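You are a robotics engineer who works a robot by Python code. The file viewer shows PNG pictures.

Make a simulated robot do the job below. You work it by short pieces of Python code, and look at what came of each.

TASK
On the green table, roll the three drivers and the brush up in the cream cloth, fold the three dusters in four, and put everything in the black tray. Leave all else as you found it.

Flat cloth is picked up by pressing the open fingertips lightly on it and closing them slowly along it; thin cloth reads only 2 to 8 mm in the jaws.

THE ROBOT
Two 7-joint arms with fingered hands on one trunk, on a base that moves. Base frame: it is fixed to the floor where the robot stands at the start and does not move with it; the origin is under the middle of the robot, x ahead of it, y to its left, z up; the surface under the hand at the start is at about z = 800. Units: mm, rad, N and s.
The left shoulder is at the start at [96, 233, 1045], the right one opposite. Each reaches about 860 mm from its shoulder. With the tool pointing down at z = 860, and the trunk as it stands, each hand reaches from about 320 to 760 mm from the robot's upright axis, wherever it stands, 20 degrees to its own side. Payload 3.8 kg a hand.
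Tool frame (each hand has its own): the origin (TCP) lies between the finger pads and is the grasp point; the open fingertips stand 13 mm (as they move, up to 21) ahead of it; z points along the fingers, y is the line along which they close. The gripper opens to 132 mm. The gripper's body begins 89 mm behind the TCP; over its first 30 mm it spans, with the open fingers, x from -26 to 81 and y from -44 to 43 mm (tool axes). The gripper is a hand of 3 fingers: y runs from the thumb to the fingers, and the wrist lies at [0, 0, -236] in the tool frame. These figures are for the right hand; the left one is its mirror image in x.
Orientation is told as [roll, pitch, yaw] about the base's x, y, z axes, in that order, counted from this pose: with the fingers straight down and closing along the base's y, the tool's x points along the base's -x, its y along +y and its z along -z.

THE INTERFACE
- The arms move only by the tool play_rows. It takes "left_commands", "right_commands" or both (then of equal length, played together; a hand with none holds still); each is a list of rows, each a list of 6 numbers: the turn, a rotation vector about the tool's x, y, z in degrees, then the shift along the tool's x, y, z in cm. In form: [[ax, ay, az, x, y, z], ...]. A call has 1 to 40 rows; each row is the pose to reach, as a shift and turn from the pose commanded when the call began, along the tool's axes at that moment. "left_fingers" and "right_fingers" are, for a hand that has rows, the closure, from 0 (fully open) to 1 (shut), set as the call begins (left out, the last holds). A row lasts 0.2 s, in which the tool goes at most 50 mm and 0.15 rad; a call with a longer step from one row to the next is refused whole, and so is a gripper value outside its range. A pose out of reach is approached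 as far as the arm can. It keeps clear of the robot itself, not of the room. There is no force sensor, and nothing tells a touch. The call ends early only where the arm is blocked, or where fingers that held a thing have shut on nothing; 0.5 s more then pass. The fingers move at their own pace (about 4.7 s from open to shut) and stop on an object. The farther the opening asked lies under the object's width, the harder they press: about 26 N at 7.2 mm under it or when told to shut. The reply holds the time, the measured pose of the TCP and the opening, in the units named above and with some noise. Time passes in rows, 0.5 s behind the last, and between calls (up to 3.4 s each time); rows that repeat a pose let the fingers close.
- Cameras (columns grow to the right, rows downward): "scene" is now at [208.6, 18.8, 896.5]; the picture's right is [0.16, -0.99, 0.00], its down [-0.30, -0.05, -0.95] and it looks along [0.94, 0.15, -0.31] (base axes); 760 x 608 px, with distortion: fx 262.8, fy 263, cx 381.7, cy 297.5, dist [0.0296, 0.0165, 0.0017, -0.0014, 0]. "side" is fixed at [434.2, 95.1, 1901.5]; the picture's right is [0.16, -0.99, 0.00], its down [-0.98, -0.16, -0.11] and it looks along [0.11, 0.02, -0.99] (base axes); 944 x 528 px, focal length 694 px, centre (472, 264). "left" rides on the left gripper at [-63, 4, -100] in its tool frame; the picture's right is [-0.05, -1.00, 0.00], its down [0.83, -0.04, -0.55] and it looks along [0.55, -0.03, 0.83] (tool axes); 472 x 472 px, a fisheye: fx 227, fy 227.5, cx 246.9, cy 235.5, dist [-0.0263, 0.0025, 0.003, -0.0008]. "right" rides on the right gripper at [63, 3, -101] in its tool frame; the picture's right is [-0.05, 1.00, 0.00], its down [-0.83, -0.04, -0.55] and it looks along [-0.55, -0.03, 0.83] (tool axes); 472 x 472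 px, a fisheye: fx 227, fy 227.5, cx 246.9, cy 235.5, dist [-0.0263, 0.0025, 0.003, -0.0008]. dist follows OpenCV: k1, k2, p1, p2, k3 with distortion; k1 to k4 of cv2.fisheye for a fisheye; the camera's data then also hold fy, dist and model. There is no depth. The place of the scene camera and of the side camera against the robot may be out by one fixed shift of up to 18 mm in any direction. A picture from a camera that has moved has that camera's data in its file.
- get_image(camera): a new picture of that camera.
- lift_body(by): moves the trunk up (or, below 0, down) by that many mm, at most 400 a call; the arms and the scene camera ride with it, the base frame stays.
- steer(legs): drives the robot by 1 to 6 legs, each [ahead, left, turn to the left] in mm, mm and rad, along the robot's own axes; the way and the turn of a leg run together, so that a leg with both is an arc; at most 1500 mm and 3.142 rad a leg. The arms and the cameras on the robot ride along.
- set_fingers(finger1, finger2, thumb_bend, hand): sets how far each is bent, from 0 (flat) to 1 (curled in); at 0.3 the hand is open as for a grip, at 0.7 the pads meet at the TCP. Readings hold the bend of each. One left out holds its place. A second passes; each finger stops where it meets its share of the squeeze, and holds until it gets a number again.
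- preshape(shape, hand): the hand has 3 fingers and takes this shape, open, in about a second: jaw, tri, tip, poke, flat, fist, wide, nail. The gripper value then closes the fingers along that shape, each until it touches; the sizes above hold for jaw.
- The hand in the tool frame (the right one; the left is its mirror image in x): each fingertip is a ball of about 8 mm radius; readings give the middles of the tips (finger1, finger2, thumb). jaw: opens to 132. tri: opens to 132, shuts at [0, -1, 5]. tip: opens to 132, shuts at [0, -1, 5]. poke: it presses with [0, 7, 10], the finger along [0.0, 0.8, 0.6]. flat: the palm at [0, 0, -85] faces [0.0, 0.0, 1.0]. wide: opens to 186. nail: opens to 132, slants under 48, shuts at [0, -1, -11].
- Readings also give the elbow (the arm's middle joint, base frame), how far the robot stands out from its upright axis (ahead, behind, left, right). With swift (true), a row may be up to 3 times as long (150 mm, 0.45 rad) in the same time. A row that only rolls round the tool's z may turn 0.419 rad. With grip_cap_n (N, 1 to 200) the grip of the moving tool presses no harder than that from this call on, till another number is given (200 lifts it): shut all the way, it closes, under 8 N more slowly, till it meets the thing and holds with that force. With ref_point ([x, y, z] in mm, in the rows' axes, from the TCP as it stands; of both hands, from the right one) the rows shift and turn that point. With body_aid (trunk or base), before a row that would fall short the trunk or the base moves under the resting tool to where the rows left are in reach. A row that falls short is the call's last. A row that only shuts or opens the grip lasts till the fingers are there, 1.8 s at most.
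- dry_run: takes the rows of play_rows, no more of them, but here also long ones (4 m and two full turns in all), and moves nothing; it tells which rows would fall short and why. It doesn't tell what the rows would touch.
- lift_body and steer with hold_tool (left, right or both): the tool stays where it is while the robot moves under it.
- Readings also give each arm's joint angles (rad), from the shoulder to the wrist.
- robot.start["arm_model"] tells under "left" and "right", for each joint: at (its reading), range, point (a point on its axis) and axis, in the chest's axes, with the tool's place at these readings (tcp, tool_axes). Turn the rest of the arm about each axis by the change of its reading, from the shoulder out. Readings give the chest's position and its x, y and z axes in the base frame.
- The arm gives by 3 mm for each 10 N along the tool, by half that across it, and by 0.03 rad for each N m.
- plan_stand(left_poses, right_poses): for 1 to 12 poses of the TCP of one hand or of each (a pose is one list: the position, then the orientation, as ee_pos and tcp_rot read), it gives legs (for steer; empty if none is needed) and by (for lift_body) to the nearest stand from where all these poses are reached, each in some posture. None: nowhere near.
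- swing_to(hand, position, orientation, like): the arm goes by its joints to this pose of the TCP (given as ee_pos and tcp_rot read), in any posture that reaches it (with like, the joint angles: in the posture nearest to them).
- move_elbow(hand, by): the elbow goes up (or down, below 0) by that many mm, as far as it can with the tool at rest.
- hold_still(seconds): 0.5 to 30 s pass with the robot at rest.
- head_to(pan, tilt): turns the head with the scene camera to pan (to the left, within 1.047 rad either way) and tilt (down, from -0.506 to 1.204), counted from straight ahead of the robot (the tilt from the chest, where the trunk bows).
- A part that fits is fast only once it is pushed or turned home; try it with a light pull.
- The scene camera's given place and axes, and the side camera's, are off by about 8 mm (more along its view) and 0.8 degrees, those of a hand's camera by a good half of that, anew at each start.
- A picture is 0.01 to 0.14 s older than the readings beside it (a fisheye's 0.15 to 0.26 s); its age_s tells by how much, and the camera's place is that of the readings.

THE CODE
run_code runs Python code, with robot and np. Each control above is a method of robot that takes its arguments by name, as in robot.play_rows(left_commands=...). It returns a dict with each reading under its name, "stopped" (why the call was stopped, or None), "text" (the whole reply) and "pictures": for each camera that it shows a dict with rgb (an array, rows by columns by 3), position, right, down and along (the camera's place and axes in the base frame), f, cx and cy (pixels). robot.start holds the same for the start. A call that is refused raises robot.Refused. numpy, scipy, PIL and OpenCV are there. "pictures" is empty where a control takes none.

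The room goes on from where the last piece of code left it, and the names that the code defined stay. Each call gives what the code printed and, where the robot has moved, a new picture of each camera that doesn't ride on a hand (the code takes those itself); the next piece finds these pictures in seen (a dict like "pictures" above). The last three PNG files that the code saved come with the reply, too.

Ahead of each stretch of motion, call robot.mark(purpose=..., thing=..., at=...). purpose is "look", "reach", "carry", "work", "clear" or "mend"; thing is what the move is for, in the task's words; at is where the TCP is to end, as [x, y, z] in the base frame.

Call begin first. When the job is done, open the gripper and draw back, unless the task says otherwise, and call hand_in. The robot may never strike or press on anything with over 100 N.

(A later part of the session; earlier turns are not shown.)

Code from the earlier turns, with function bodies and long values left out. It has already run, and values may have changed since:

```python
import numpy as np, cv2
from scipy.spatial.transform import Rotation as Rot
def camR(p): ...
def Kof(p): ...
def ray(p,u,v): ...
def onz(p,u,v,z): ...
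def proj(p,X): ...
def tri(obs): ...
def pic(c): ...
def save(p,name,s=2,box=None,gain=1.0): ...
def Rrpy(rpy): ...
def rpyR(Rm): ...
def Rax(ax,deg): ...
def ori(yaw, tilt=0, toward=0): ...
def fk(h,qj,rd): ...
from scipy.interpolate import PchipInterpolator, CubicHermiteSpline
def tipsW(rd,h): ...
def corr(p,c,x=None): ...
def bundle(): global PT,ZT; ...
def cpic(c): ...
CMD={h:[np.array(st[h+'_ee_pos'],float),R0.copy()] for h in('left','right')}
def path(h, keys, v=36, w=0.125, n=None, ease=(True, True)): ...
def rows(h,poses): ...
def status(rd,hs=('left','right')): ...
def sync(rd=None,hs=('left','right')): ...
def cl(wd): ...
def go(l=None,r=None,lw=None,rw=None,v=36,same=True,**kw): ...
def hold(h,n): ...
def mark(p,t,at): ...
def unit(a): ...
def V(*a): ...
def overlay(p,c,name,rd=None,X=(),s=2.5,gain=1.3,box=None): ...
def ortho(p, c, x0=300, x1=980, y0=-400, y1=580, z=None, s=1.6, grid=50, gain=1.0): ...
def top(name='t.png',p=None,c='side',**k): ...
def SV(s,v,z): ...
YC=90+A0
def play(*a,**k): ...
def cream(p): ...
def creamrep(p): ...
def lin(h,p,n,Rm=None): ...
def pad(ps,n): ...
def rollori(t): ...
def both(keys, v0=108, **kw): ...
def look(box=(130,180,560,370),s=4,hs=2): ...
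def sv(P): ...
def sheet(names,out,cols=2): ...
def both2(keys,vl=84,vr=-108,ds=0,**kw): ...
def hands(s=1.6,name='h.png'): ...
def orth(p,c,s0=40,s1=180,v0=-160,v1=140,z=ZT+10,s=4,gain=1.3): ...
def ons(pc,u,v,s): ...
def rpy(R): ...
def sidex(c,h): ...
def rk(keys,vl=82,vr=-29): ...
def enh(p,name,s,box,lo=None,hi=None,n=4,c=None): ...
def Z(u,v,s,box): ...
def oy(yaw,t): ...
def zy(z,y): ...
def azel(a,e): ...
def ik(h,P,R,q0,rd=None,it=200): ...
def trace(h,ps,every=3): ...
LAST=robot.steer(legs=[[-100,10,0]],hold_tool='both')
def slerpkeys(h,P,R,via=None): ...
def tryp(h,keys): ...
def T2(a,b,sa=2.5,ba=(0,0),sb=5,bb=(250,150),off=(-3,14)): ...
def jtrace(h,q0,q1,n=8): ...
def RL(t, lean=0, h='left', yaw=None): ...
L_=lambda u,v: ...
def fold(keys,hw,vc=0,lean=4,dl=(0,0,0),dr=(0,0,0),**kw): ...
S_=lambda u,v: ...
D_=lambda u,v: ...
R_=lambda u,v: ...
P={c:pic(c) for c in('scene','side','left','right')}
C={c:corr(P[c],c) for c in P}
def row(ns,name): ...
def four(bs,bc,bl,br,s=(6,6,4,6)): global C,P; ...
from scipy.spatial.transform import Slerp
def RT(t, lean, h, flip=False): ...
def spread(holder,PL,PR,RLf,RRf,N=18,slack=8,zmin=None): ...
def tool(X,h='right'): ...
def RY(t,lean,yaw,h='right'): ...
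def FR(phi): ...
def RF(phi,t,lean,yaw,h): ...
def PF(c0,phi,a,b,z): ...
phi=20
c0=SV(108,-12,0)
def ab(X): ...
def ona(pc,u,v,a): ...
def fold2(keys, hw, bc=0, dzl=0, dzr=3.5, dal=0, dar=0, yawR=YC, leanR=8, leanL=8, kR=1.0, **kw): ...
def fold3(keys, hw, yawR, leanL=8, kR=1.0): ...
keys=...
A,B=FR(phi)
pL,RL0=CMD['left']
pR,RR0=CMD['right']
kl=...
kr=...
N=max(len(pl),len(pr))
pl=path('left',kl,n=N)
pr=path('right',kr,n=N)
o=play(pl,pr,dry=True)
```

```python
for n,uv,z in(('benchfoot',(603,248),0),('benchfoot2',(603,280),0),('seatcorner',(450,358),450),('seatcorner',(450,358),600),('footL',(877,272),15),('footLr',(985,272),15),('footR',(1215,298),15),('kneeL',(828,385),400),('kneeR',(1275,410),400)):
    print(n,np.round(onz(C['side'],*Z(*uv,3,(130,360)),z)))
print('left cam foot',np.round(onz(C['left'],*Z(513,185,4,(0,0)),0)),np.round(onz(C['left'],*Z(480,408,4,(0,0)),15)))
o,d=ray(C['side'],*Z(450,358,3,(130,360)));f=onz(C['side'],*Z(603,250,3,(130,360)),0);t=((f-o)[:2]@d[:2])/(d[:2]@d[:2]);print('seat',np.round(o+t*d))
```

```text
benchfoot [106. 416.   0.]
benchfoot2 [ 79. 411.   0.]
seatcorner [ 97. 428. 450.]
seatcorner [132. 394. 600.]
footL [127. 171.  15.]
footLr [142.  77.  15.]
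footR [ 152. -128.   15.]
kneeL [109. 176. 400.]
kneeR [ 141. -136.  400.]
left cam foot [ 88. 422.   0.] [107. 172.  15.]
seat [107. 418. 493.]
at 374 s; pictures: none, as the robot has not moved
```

```python
def fake(bx,by,bh,rd=None):
    rd=rd or LAST;x,y,h=rd['robot x, y, heading'];Rz=Rax([0,0,1],np.degrees(bh-h))
    return {'chest position':Rz@(np.array(rd['chest position'])-V(x,y,0))+V(bx,by,0),'chest axes':(Rz@np.array(rd['chest axes']).T).T}
def RM(phi,lean,tilt=0):
    # mid-line hand: closes along B; lean>0: wrist toward the robot; tilt>0: fingers point to the left
    A,B=FR(phi);return Rax(A,tilt)@Rax(B,-lean)@ori(4.5+phi)
print(np.round(RM(0,10,20)[:,2],2))
phi=16.5
mid=PF(c0,20,58,9,0);A,B=FR(phi)
qL=LAST['left_joint angles'];qR=LAST['right_joint angles']
for y_ in np.linspace(-180,21,12): qR,e,_=ik('right',mid-36*A+V(0,0,880),ori(y_),qR)
qL,e,p=ik('left',mid+36*A+V(0,0,815),RM(phi,-7),qL);print('pinch L',np.round(qL,2),e,np.round(p[[3,5]]))
qR,e,p=ik('right',mid-36*A+V(0,0,818),RM(phi,7),qR);print('pinch R',np.round(qR,2),e,np.round(p[[3,5]]))
for st in((135,140,0.08),(145,140,0.15),(150,150,0.2),(135,100,0.08)):
    rd=fake(*st);print(st)
    for v,z,t in((395,975,10),(385,945,18),(345,920,22),(290,860,28),(283,830,30),(300,975,10),(190,830,30)):
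        a,e1,p1=ik('left',SV(428,v,z),RM(0,4,t),qL,rd);b,e2,p2=ik('right',SV(356,v,z+3.5),RM(0,18,t),qR,rd)
        print('  ',v,z,'L q4 %.2f e %.3f'%(a[3],e1),'R q4 %.2f e %.3f'%(b[3],e2),np.round(b[4:],2))
```

```text
[ 0.1  0.3 -0.9]
pinch L [ 2.1  0.8 -1.4  1.3 -1.3  1.5 -0.3] 9.709722157040101e-06 [[ 411.  354. 1068.]
 [ 615.  136. 1050.]]
pinch R [ 2.2  0.6 -1.5  1.7  1.6 -1.4 -0.4] 2.3907446907572957e-06 [[ 458. -203. 1100.]
 [ 494.   90. 1053.]]
(135, 140, 0.08)
   395 975 L q4 0.77 e 0.000 R q4 0.06 e 0.215 [ 1.8 -1.4 -0.7]
   385 945 L q4 0.89 e 0.000 R q4 0.06 e 0.112 [ 1.8 -1.3 -0.7]
   345 920 L q4 0.92 e 0.000 R q4 0.48 e 0.000 [ 1.7 -1.2 -0.5]
   290 860 L q4 0.87 e 0.000 R q4 1.09 e 0.000 [ 1.5 -1.  -0.2]
   283 830 L q4 0.84 e 0.000 R q4 1.15 e 0.000 [ 1.5 -0.9 -0.2]
   300 975 L q4 0.77 e 0.000 R q4 0.06 e 0.020 [ 1.8 -1.4 -0.8]
   190 830 L q4 0.41 e 0.000 R q4 1.45 e 0.000 [ 1.5 -0.9 -0.2]
(145, 140, 0.15)
   395 975 L q4 0.70 e 0.000 R q4 0.06 e 0.152 [ 1.8 -1.4 -0.7]
   385 945 L q4 0.82 e 0.000 R q4 0.06 e 0.045 [ 1.8 -1.3 -0.7]
   345 920 L q4 0.85 e 0.000 R q4 0.81 e 0.000 [ 1.6 -1.2 -0.3]
   290 860 L q4 0.79 e 0.000 R q4 1.26 e 0.000 [ 1.5 -1.  -0.1]
   283 830 L q4 0.76 e 0.000 R q4 1.31 e 0.000 [ 1.4 -0.9 -0.1]
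   300 975 L q4 0.69 e 0.000 R q4 0.65 e 0.000 [ 1.7 -1.4 -0.4]
   190 830 L q4 0.10 e 0.014 R q4 1.59 e 0.000 [ 1.4 -0.9 -0.1]
(150, 150, 0.2)
   395 975 L q4 0.63 e 0.000 R q4 0.06 e 0.088 [ 1.7 -1.4 -0.6]
   385 945 L q4 0.75 e 0.000 R q4 0.51 e 0.000 [ 1.7 -1.3 -0.4]
   345 920 L q4 0.77 e 0.000 R q4 1.01 e 0.000 [ 1.6 -1.2 -0.2]
   290 860 L q4 0.68 e 0.000 R q4 1.39 e 0.000 [ 1.4 -1.  -0. ]
   283 830 L q4 0.64 e 0.000 R q4 1.44 e 0.000 [ 1.4 -0.9  0. ]
   300 975 L q4 0.58 e 0.000 R q4 0.89 e 0.000 [ 1.7 -1.4 -0.3]
   190 830 L q4 0.13 e 0.047 R q4 1.70 e 0.000 [ 1.4 -0.9  0. ]
(135, 100, 0.08)
   395 975 L q4 0.68 e 0.000 R q4 0.06 e 0.312 [ 1.7 -1.4 -0.6]
   385 945 L q4 0.84 e 0.000 R q4 0.06 e 0.210 [ 1.7 -1.2 -0.6]
   345 920 L q4 0.91 e 0.000 R q4 0.06 e 0.075 [ 1.7 -1.2 -0.7]
   290 860 L q4 0.91 e 0.000 R q4 0.86 e 0.000 [ 1.6 -1.  -0.3]
   283 830 L q4 0.90 e 0.000 R q4 0.94 e 0.000 [ 1.5 -0.9 -0.3]
   300 975 L q4 0.76 e 0.000 R q4 0.06 e 0.105 [ 1.8 -1.4 -0.7]
   190 830 L q4 0.63 e 0.000 R q4 1.32 e 0.000 [ 1.5 -0.9 -0.2]
at 374 s; pictures: none, as the robot has not moved
```

```python
overlay(P['scene'],'scene','/tmp/s1.png',s=5,gain=1.8,box=(90,120,270,260))
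enh(P['scene'],'a.png',5,(0,100,270,260),lo=0,hi=120,c='scene')
enh(P['scene'],'b.png',8,(430,150,540,270),lo=0,hi=120,c='scene')
def ony(pc,u,v,h,yv=0):
    p,R=np.array(LAST[h+'_ee_pos']),Rrpy(LAST[h+'_tcp_rot']);o,d=ray(pc,u,v);t=(yv-(o-p)@R[:,1])/(d@R[:,1]);return tool(o+t*d,h)
for uv in((241,168),(245,210),(222,167),(11,168),(40,205)): print(uv,ony(C['scene'],*uv,'left',0),ony(C['scene'],*uv,'left',-10),ony(C['scene'],*uv,'left',10))
```

```text
(241, 168) [  46.2    0.  -138.6] [  43.   -10.  -140.8] [  49.3   10.  -136.4]
(245, 210) [  44.3    0.  -108.2] [  41.   -10.  -109.1] [  47.5   10.  -107.3]
(222, 167) [  33.    -0.  -138.9] [  29.3  -10.  -141.1] [  36.7   10.  -136.7]
(11, 168) [ -88.5   -0.  -131.5] [ -97.4  -10.  -133.4] [ -79.7   10.  -129.6]
(40, 205) [ -82.1    0.  -109.6] [ -90.7  -10.  -110.6] [ -73.5   10.  -108.7]
at 374 s; pictures: s1.png, a.png, b.png
```

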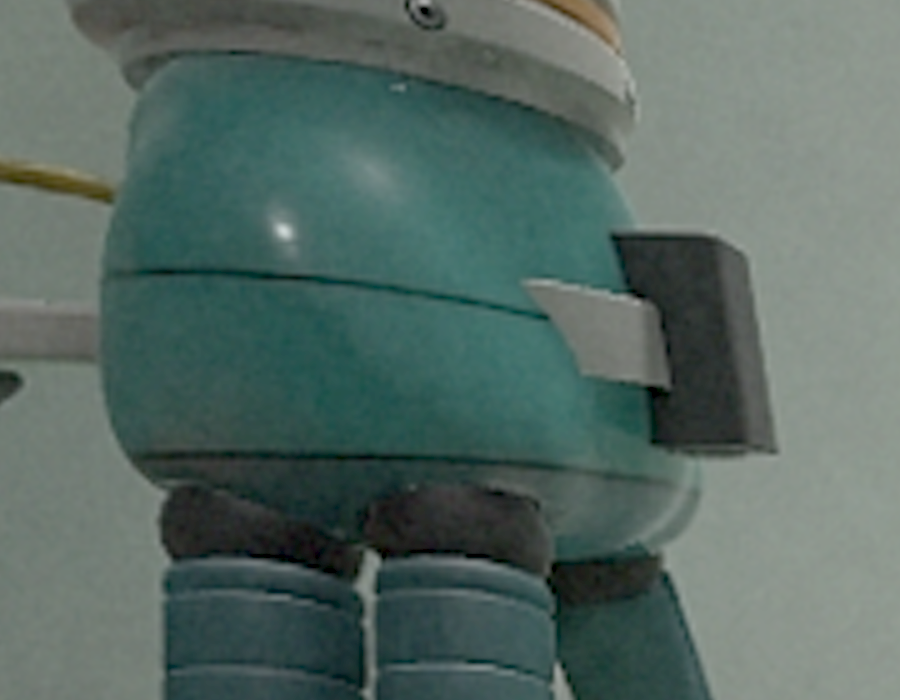

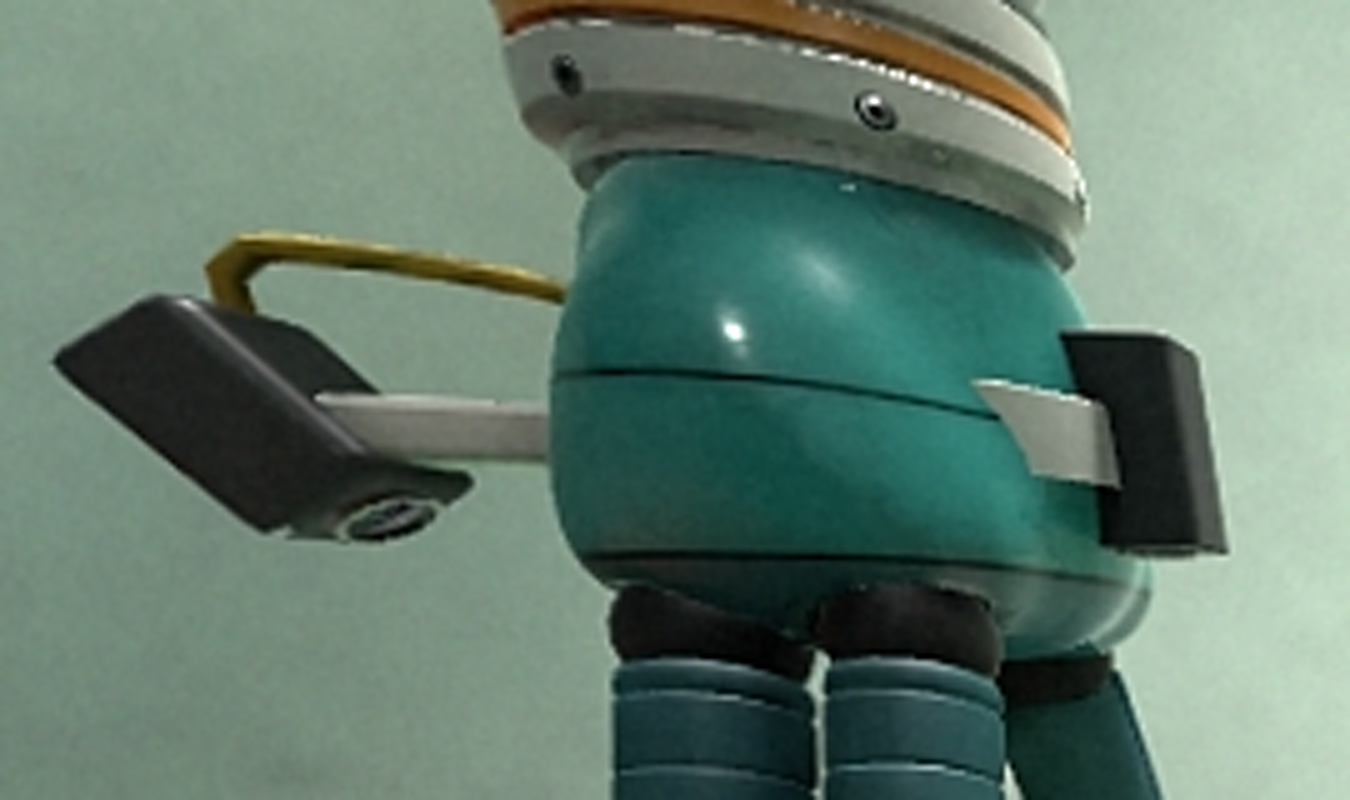

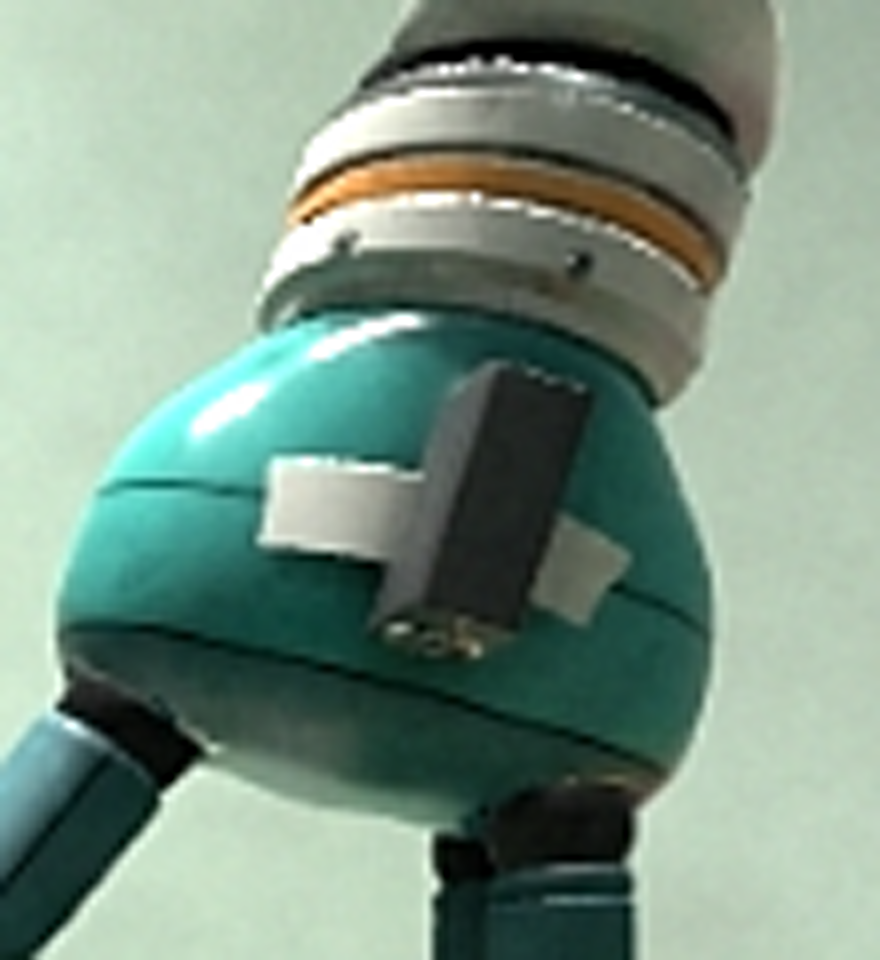

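```python
SPH=[((12,25,3),10),((-12,25,3),10),((0,-25,3),10),((12,52,-40),13),((-12,52,-40),13),((0,-55,-38),13),((12,42,-70),12),((-12,42,-70),12),((0,-42,-70),12),((0,18,-112),27),((0,-18,-112),27),((0,0,-160),37),((0,0,-195),36),((0,0,-236),46),((68,0,-112),22),((84,0,-128),15),((45,0,-120),10),((-35,0,-115),9),((-35,0,-132),9)]
def spheres(h,p,R):
    c=np.array([s[0] for s in SPH],float)*([-1,1,1] if h=='left' else 1);return p+c@R.T,np.array([s[1] for s in SPH],float)
def gap(pl,pr):
    o=[]
    for a,b in zip(pl,pr):
        c1,r1=spheres('left',*a);c2,r2=spheres('right',*b);o.append(int((np.linalg.norm(c1[:,None]-c2[None],axis=2)-r1[:,None]-r2[None]).min()))
    return o
def timed(h,keys,N):
    # keys: (row, pos, R); pchip in time, rotation piecewise by slerp
    t=np.array([0]+[k[0] for k in keys],float);Pk=np.array([CMD[h][0]]+[k[1] for k in keys]);Rk=[CMD[h][1]]+[k[2] for k in keys]
    ang=np.r_[0,np.cumsum([Rot.from_matrix(b@a.T).magnitude()+1e-6 for a,b in zip(Rk,Rk[1:])])]
    tt=np.clip(np.arange(1,N+1),0,t[-1]);Pp=PchipInterpolator(t,Pk)(tt);aa=np.clip(PchipInterpolator(t,ang)(tt),0,ang[-1])
    out=list(zip(Pp,Slerp(ang,Rot.from_matrix(Rk))(aa).as_matrix()))
    pv=[CMD[h]]+out;ms=max(np.linalg.norm(b[0]-a[0]) for a,b in zip(pv,pv[1:]));ma=max(Rot.from_matrix(b[1]@a[1].T).magnitude() for a,b in zip(pv,pv[1:]))
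    if ms>49 or ma>0.149: print('TOO FAST',h,round(ms),round(ma,3))
    return out
mid=PF(c0,20,59,9.7,0);phi=15.7;A,B=FR(phi)
def at(p,z): return V(p[0],p[1],z)
PLm,PRm=mid+36*A,mid-36*A;print(PLm,PRm)
kr=[(9,V(535,-15,905),ori(-108)),(18,V(515,15,890),ori(-38)),(26,at(PRm-3*A-8*B,858),RM(phi,7)),(29,at(PRm,830),RM(phi,7)),(32,at(PRm,819),RM(phi,7))]
kl=[(9,V(520,215,900),ori(78)),(18,V(585,190,888),ori(45,5,200)),(26,at(PLm+3*A+6*B,855),RM(phi,-7)),(29,at(PLm,826.5),RM(phi,-7)),(32,at(PLm,815.5),RM(phi,-7))]
pl=timed('left',kl,32);pr=timed('right',kr,32);print(gap(pl,pr));o=play(pl,pr,dry=True)
```

```text
[588.6 126.3   0. ] [521.  101.4   0. ]
TOO FAST right 13 0.17
[164, 159, 156, 155, 156, 158, 140, 121, 101, 91, 84, 82, 86, 95, 104, 112, 106, 99, 86, 73, 65, 60, 50, 41, 28, 21, 16, 13, 12, 12, 12, 12]
right hand would fall short: row 23, 24, 25, 26, 27, 28, 29, 30, 31, 32 (row 23: joint 1, 7 at its end (1 is at the shoulder); short by 5.0 mm and 2.496 rad; another posture of the arm reaches the last pose; with body_aid the robot looks for a place from which the rows are in reach)
left fingertips at the last pose, as now bent (base frame): [[592.0, 148.0, 809.0], [570.0, 140.0, 812.0], [595.0, 107.0, 812.0]]
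right fingertips at the last pose, as now bent (base frame): [[503.0, 115.0, 813.0], [526.0, 123.0, 816.0], [528.0, 83.0, 815.0]]
at 374 s; pictures: scene, side
```

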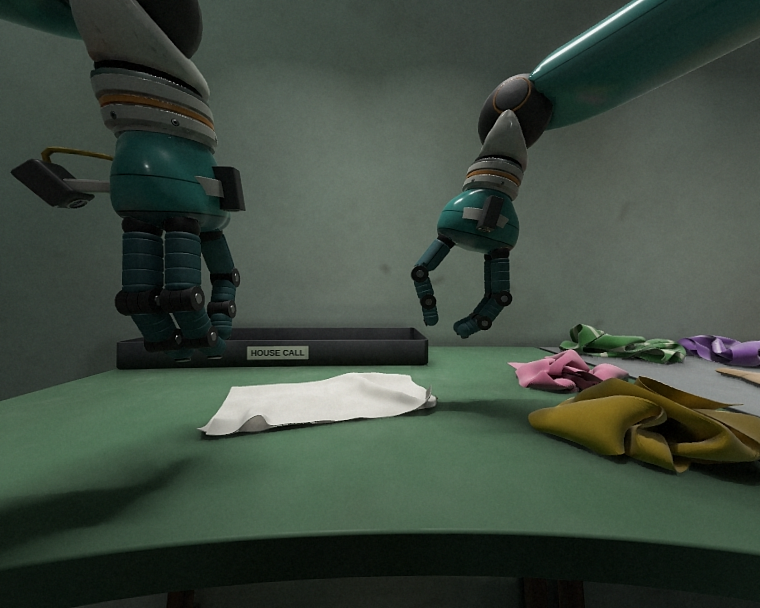

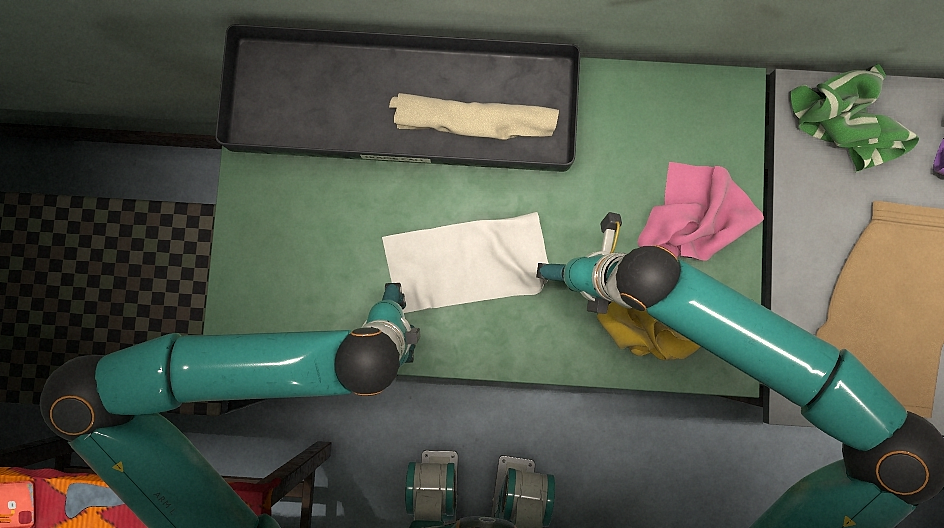

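```python
_rows=rows
def rows(h,ps):
    o=[list(r) for r in _rows(h,ps)];pv=np.zeros(3)
    for r in o:
        w=np.array(r[:3]);n=np.linalg.norm(w)
        if n>1:
            w2=w/n*(n-360)
            if np.linalg.norm(w2-pv)<np.linalg.norm(w-pv): w=w2
        r[:3]=[float(x) for x in w];pv=w
    return o
kr=[(9.5,V(535,-15,905),ori(-108)),(18.5,V(515,15,890),ori(-38)),(28,at(PRm-3*A-8*B,852),RM(phi,7)),(30,at(PRm,830),RM(phi,7)),(33,at(PRm,819),RM(phi,7))]
kl=[(9.5,V(520,215,900),ori(78)),(18.5,V(585,190,888),ori(45,5,200)),(28,at(PLm+3*A+6*B,849),RM(phi,-7)),(30,at(PLm,826.5),RM(phi,-7)),(33,at(PLm,815.5),RM(phi,-7))]
pl=timed('left',kl,33);pr=timed('right',kr,33);print(gap(pl,pr));o=play(pl,pr,dry=True)
```

```text
[164, 160, 157, 155, 155, 157, 148, 130, 110, 96, 87, 82, 84, 90, 100, 109, 109, 103, 93, 82, 72, 66, 65, 57, 49, 40, 29, 21, 15, 12, 12, 12, 12]
every row is in reach
left fingertips at the last pose, as now bent (base frame): [[592.0, 148.0, 809.0], [570.0, 140.0, 812.0], [595.0, 107.0, 812.0]]
right fingertips at the last pose, as now bent (base frame): [[503.0, 115.0, 813.0], [526.0, 123.0, 816.0], [528.0, 83.0, 815.0]]
at 374 s; pictures: scene, side
```

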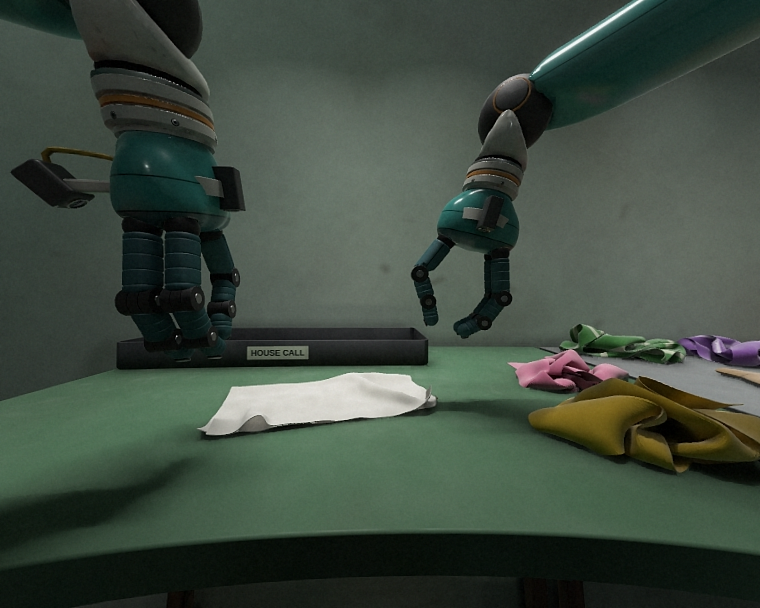

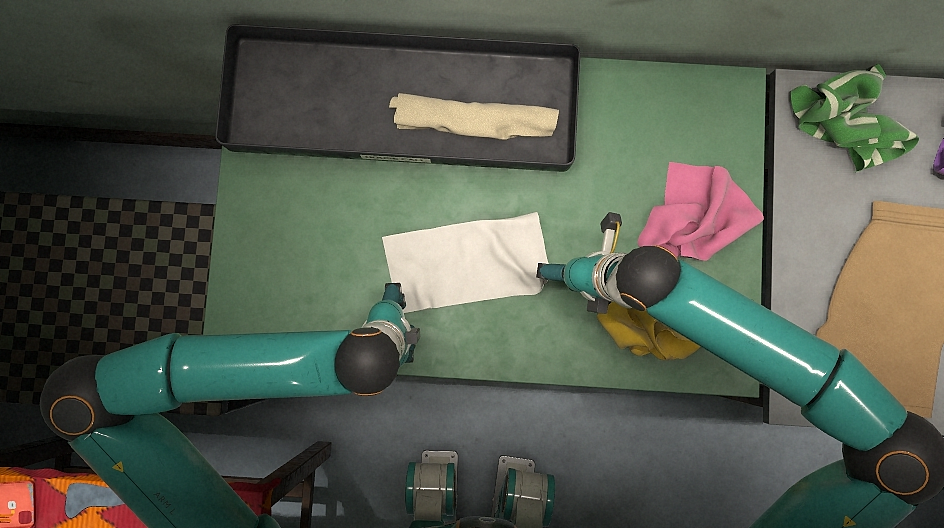

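```python
mark('reach','white duster',pl[-1][0]);play(pl[:29],pr[:29],lw=36,rw=36)
four((350,160,620,360),(150,200,490,470),(0,0,472,472),(0,0,472,472),s=(3.3,2.6,1.9,1.9))
```

```text
left [588.4, 128.5, 837.8] err [-0.6 -0.1  0.3] [-0.   0.1 -0.1] w 35.2 tips [[-11.5, 25.9, 5.1], [11.6, 25.7, 5.2], [0.0, -27.3, 3.3]] q [2.1, 0.79, -1.38, 1.32, -1.34, 1.59, -0.31]
right [520.1, 98.0, 840.7] err [-0.9 -0.5 -0.1] [-0.1  0.2 -0. ] w 36.8 tips [[11.9, 26.3, 4.8], [-11.2, 26.0, 4.8], [0.6, -27.1, 4.1]] q [2.3, 0.66, -1.54, 1.66, 1.7, -1.35, -0.37]
at 380 s; pictures: scene, side, a.png, b.png
```

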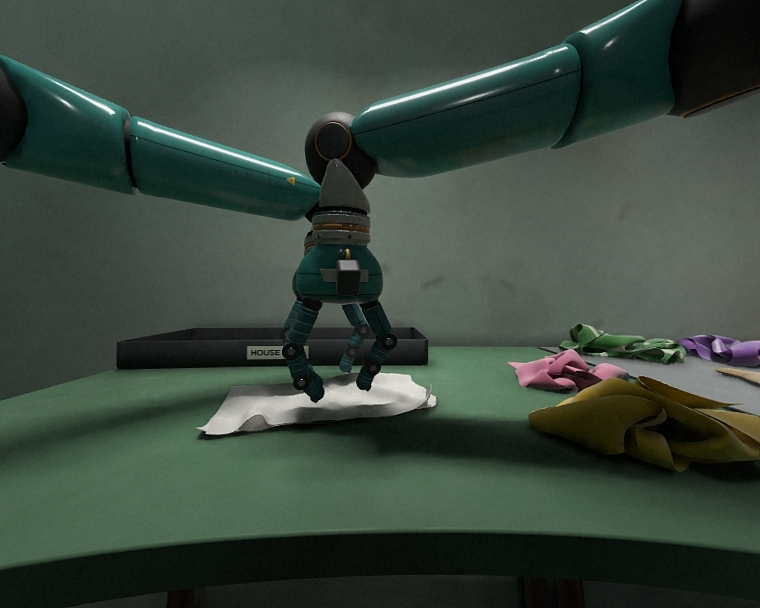

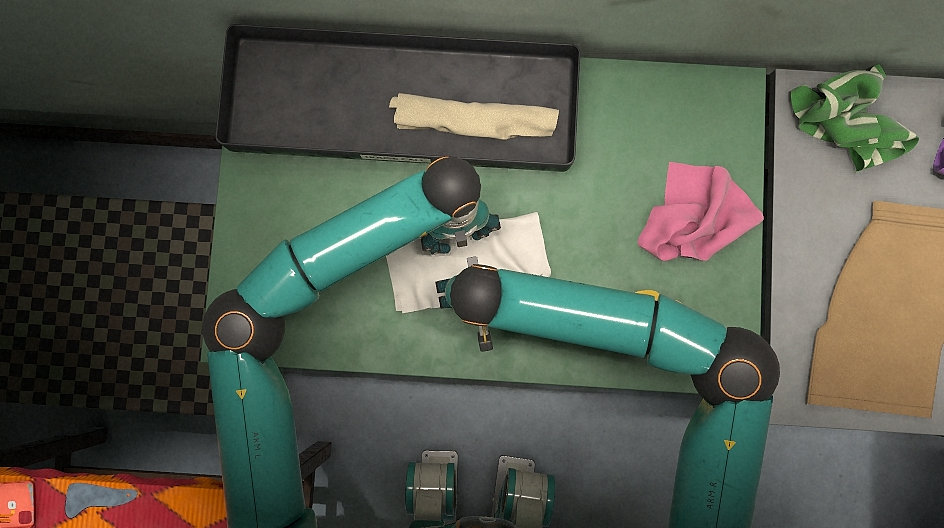

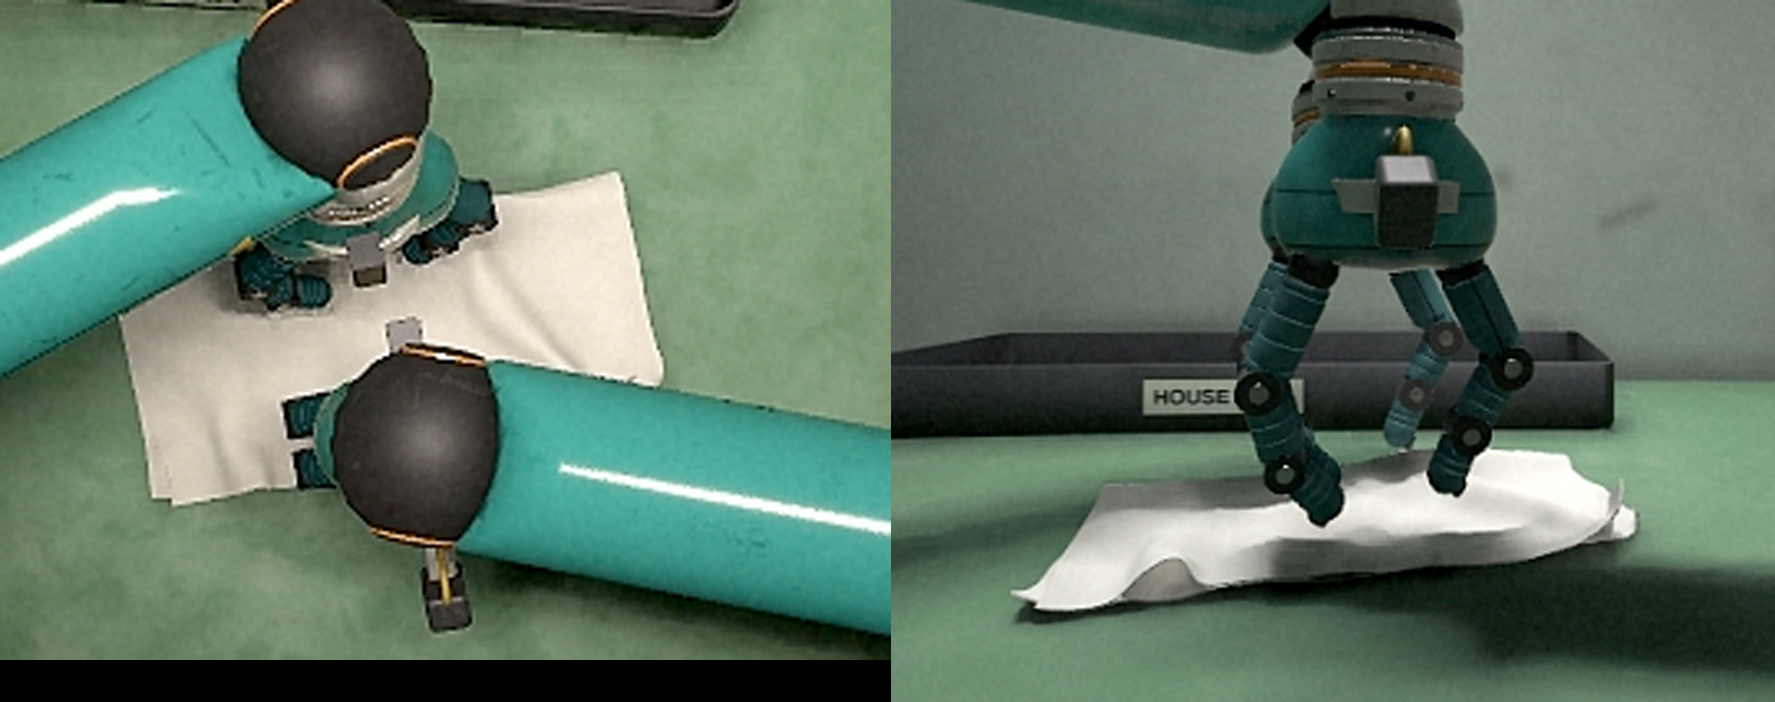

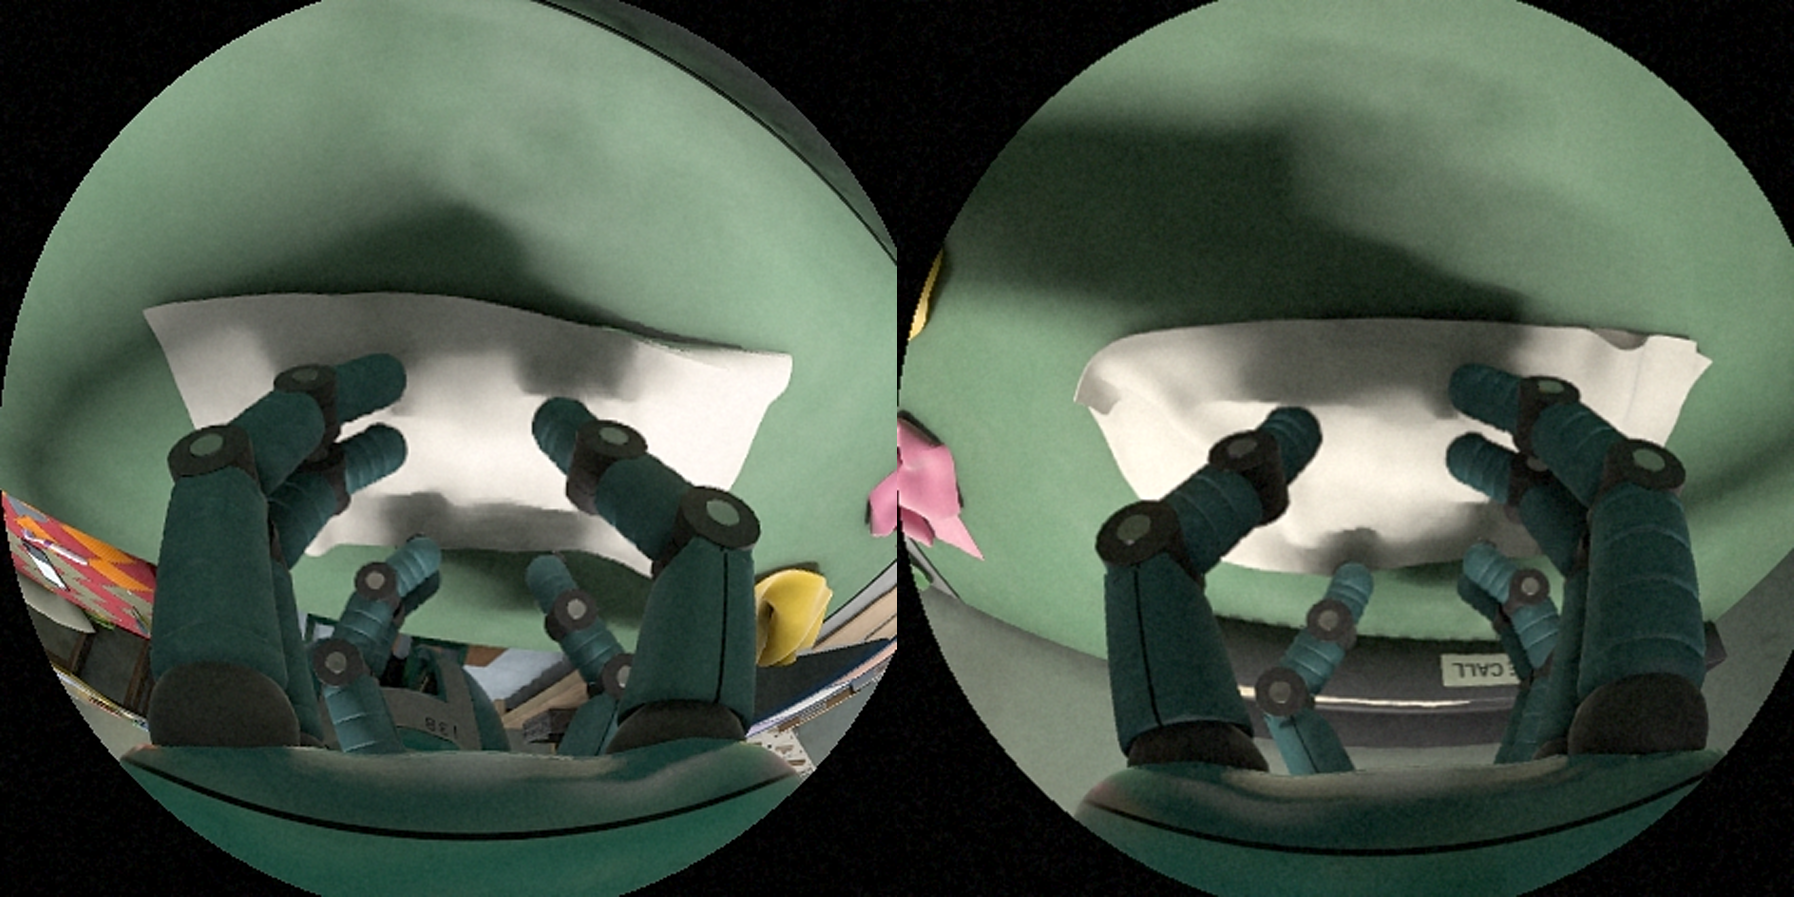

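```python
def mb(X): d=X-mid;return np.round([d@A,d@B],1)
for n,uv,z in(('FL',(144,311),807),('FR',(790,356),812),('FR2',(780,395),808),('Fm',(470,298),808),('Fm2',(380,293),808),('L',(190,420),807),('R',(735,485),807)):
    print('left',n,mb(onz(C['left'],*Z(*uv,1.9,(0,0)),z)))
for n,uv,z in(('Nm',(1390,318),810),('Nm2',(1290,320),810),('Nm3',(1500,322),810),('NL',(1711,360),815),('L',(1668,440),810),('R',(1125,480),810),('R2',(1095,425),810)):
    print('right',n,mb(onz(C['right'],*Z(uv[0]-897,uv[1],1.9,(0,0)),z)))
```

```text
left FL [ 62.4 126.5]
left FR [  60.6 -118. ]
left FR2 [  40.6 -126.4]
left Fm [62.8  3.7]
left Fm2 [63.5 31.1]
left L [ 10.6 120.3]
left R [ -12.7 -129.1]
right Nm [-60.4  -0.8]
right Nm2 [-61.9 -31.8]
right Nm3 [-58.5  34.4]
right NL [-50.5 127.1]
right L [ -5.7 124.7]
right R [   4.7 -123.4]
right R2 [ -27.4 -124.5]
at 380 s; pictures: none, as the robot has not moved
```

```python
pl=lin('left',at(PLm-1.5*B,815.5),RM(phi,-7),4) if False else timed('left',[(2,at(PLm-1*B,823),RM(phi,-7)),(4,at(PLm-1.5*B,815.5),RM(phi,-7))],4)
pr=timed('right',[(2,at(PRm,826.5),RM(phi,7)),(4,at(PRm,819),RM(phi,7))],4)
play(pl,pr)
mark('work','white duster',pl[-1][0])
play([pl[-1]]*7,[pr[-1]]*7,lw=0,rw=0,grip_cap_n=20)
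four((350,160,620,360),(150,250,490,470),(0,0,472,472),(0,0,472,472),s=(3.3,2.6,1.9,1.9))
```

```text
left [588.6, 125.4, 817.9] err [-0.5  0.5  2.4] [ 0. -0.  0.] w 35.6 tips [[-11.5, 25.9, 5.1], [11.6, 25.7, 5.2], [0.0, -27.3, 3.3]] q [2.07, 0.78, -1.39, 1.32, -1.36, 1.56, -0.3]
right [519.5, 101.4, 821.4] err [-1.5 -0.   2.4] [0.1 0.2 0. ] w 36.8 tips [[12.1, 25.0, 4.9], [-11.2, 26.0, 4.8], [0.6, -27.1, 4.1]] q [2.26, 0.64, -1.56, 1.65, 1.66, -1.33, -0.36]
left [588.1, 124.0, 818.8] err [-1.  -0.9  3.3] [-0.2 -0.1 -0.1] w 0.0 tips [[-11.2, 6.9, 5.4], [11.8, 4.3, 5.6], [-0.1, -4.4, 4.8]] q [2.08, 0.78, -1.39, 1.32, -1.36, 1.56, -0.3]
right [520.3, 100.8, 821.7] err [-0.7 -0.6  2.7] [ 0.  -0.1 -0.1] w 0.0 tips [[11.3, 7.4, 5.2], [-12.0, 6.3, 5.8], [0.1, -6.8, 5.3]] q [2.26, 0.64, -1.56, 1.65, 1.66, -1.33, -0.35]
at 385 s; pictures: scene, side, a.png, b.png
```

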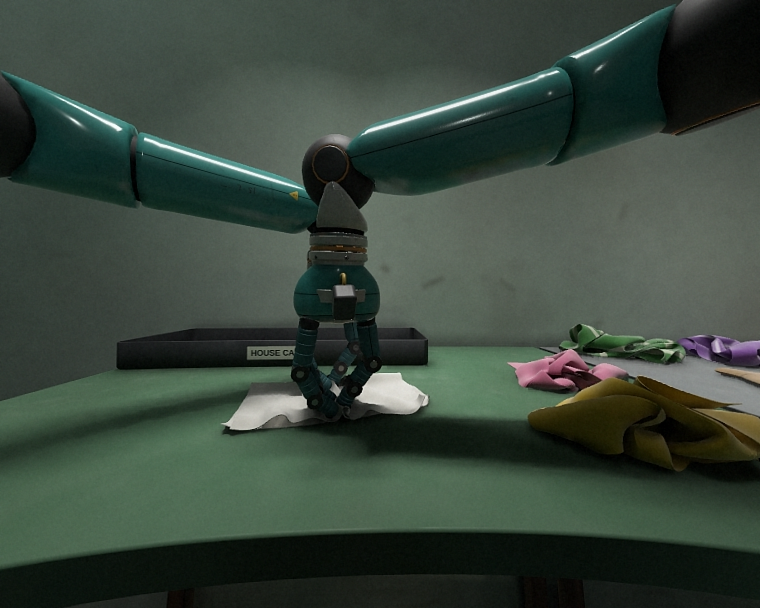

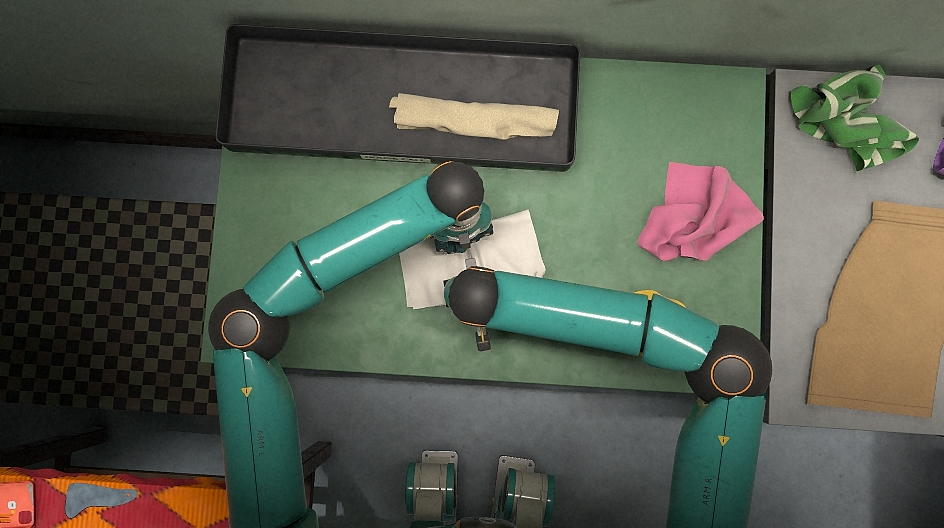

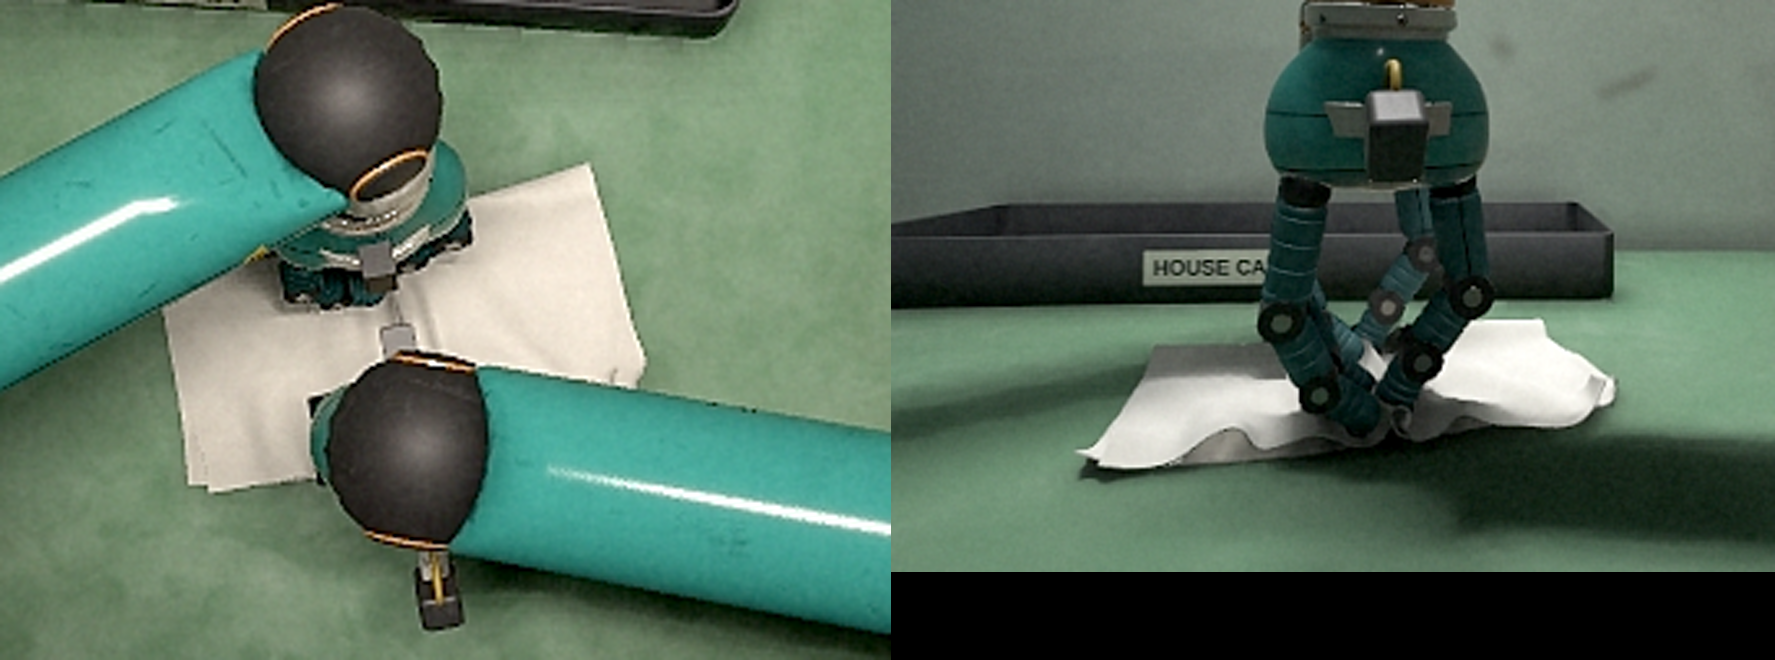

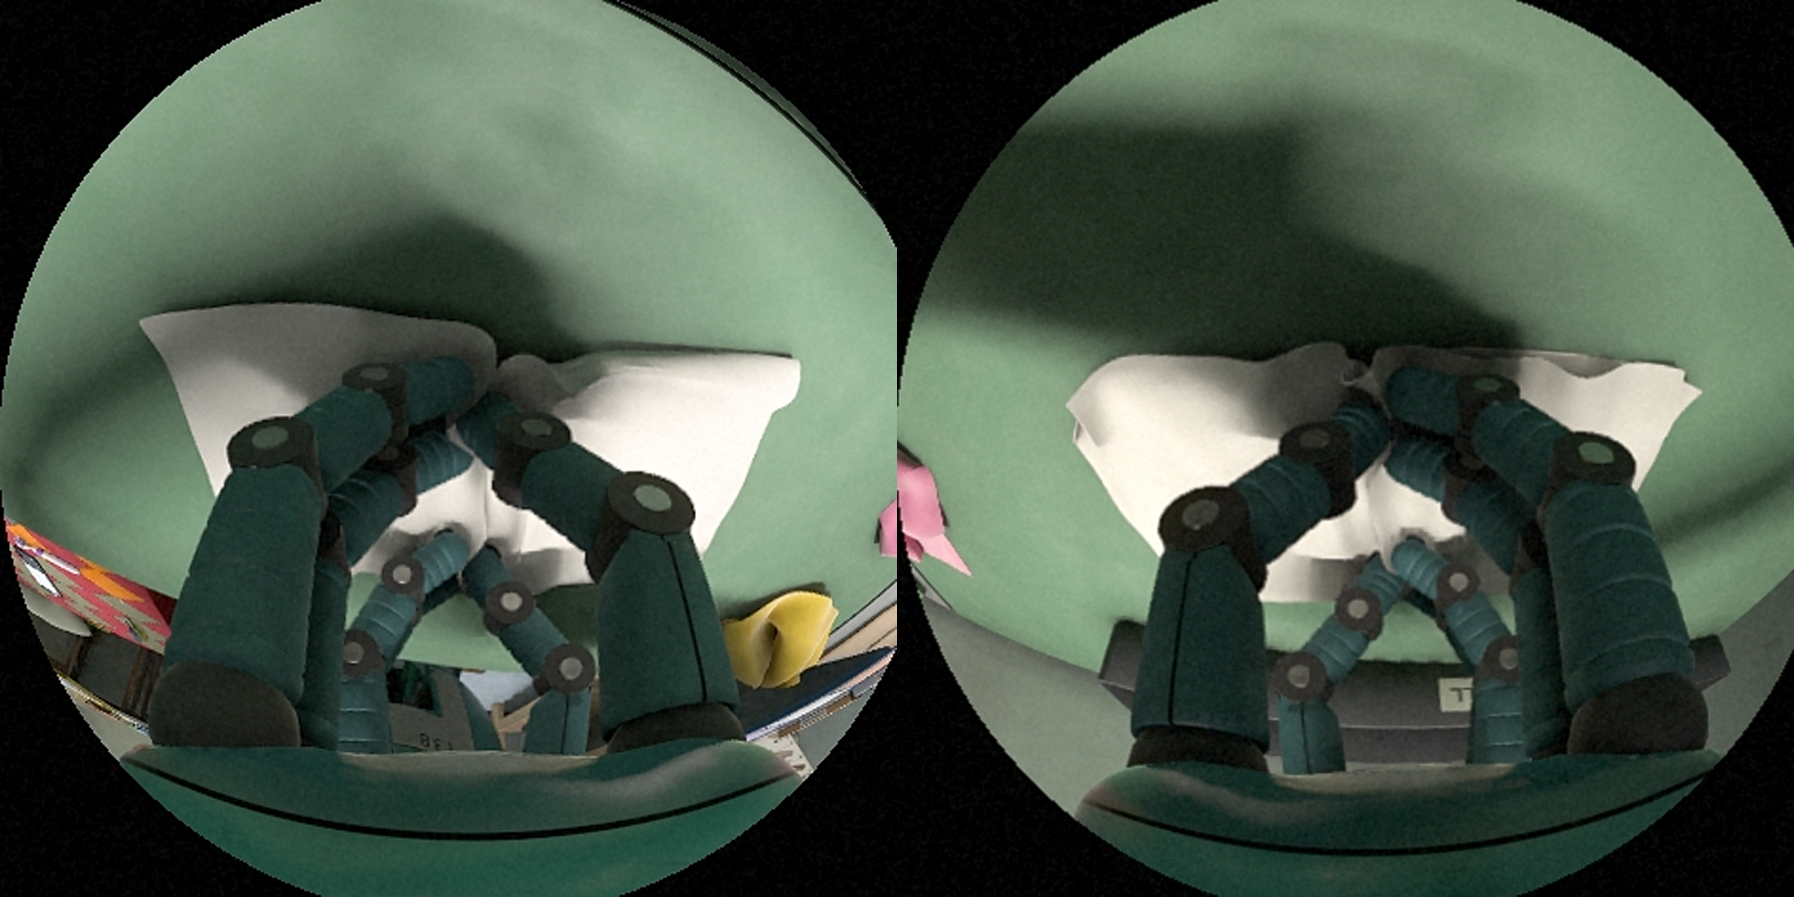

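```python
pL,RL0=CMD['left'];pR,RR0=CMD['right']
ks=[(2,4),(4,16),(8,70),(11,120),(14,150)]
pl=timed('left',[(t,pL+V(0,0,d),RL0) for t,d in ks],14);pr=timed('right',[(t,pR+V(0,0,d),RR0) for t,d in ks],14)
play(pl,pr)
four((350,160,620,360),(230,200,450,440),(100,100,372,372),(100,100,372,372),s=(3.3,3,3,3))
```

```text
left [588.5, 124.6, 966.7] err [-0.6 -0.3  1.2] [-0.   0.1  0. ] w 0.0 tips [[-11.2, 6.9, 5.4], [11.8, 4.3, 5.6], [-0.1, -4.4, 4.8]] q [2.29, 0.77, -1.3, 1.17, -1.24, 1.82, -0.33]
right [520.6, 101.5, 969.4] err [-0.4  0.1  0.4] [0.  0.2 0.2] w 0.0 tips [[12.5, 6.7, 4.9], [-11.7, 6.3, 6.6], [0.3, -5.5, 4.9]] q [2.47, 0.68, -1.43, 1.52, 1.88, -1.56, -0.47]
at 389 s; pictures: scene, side, a.png, b.png
```

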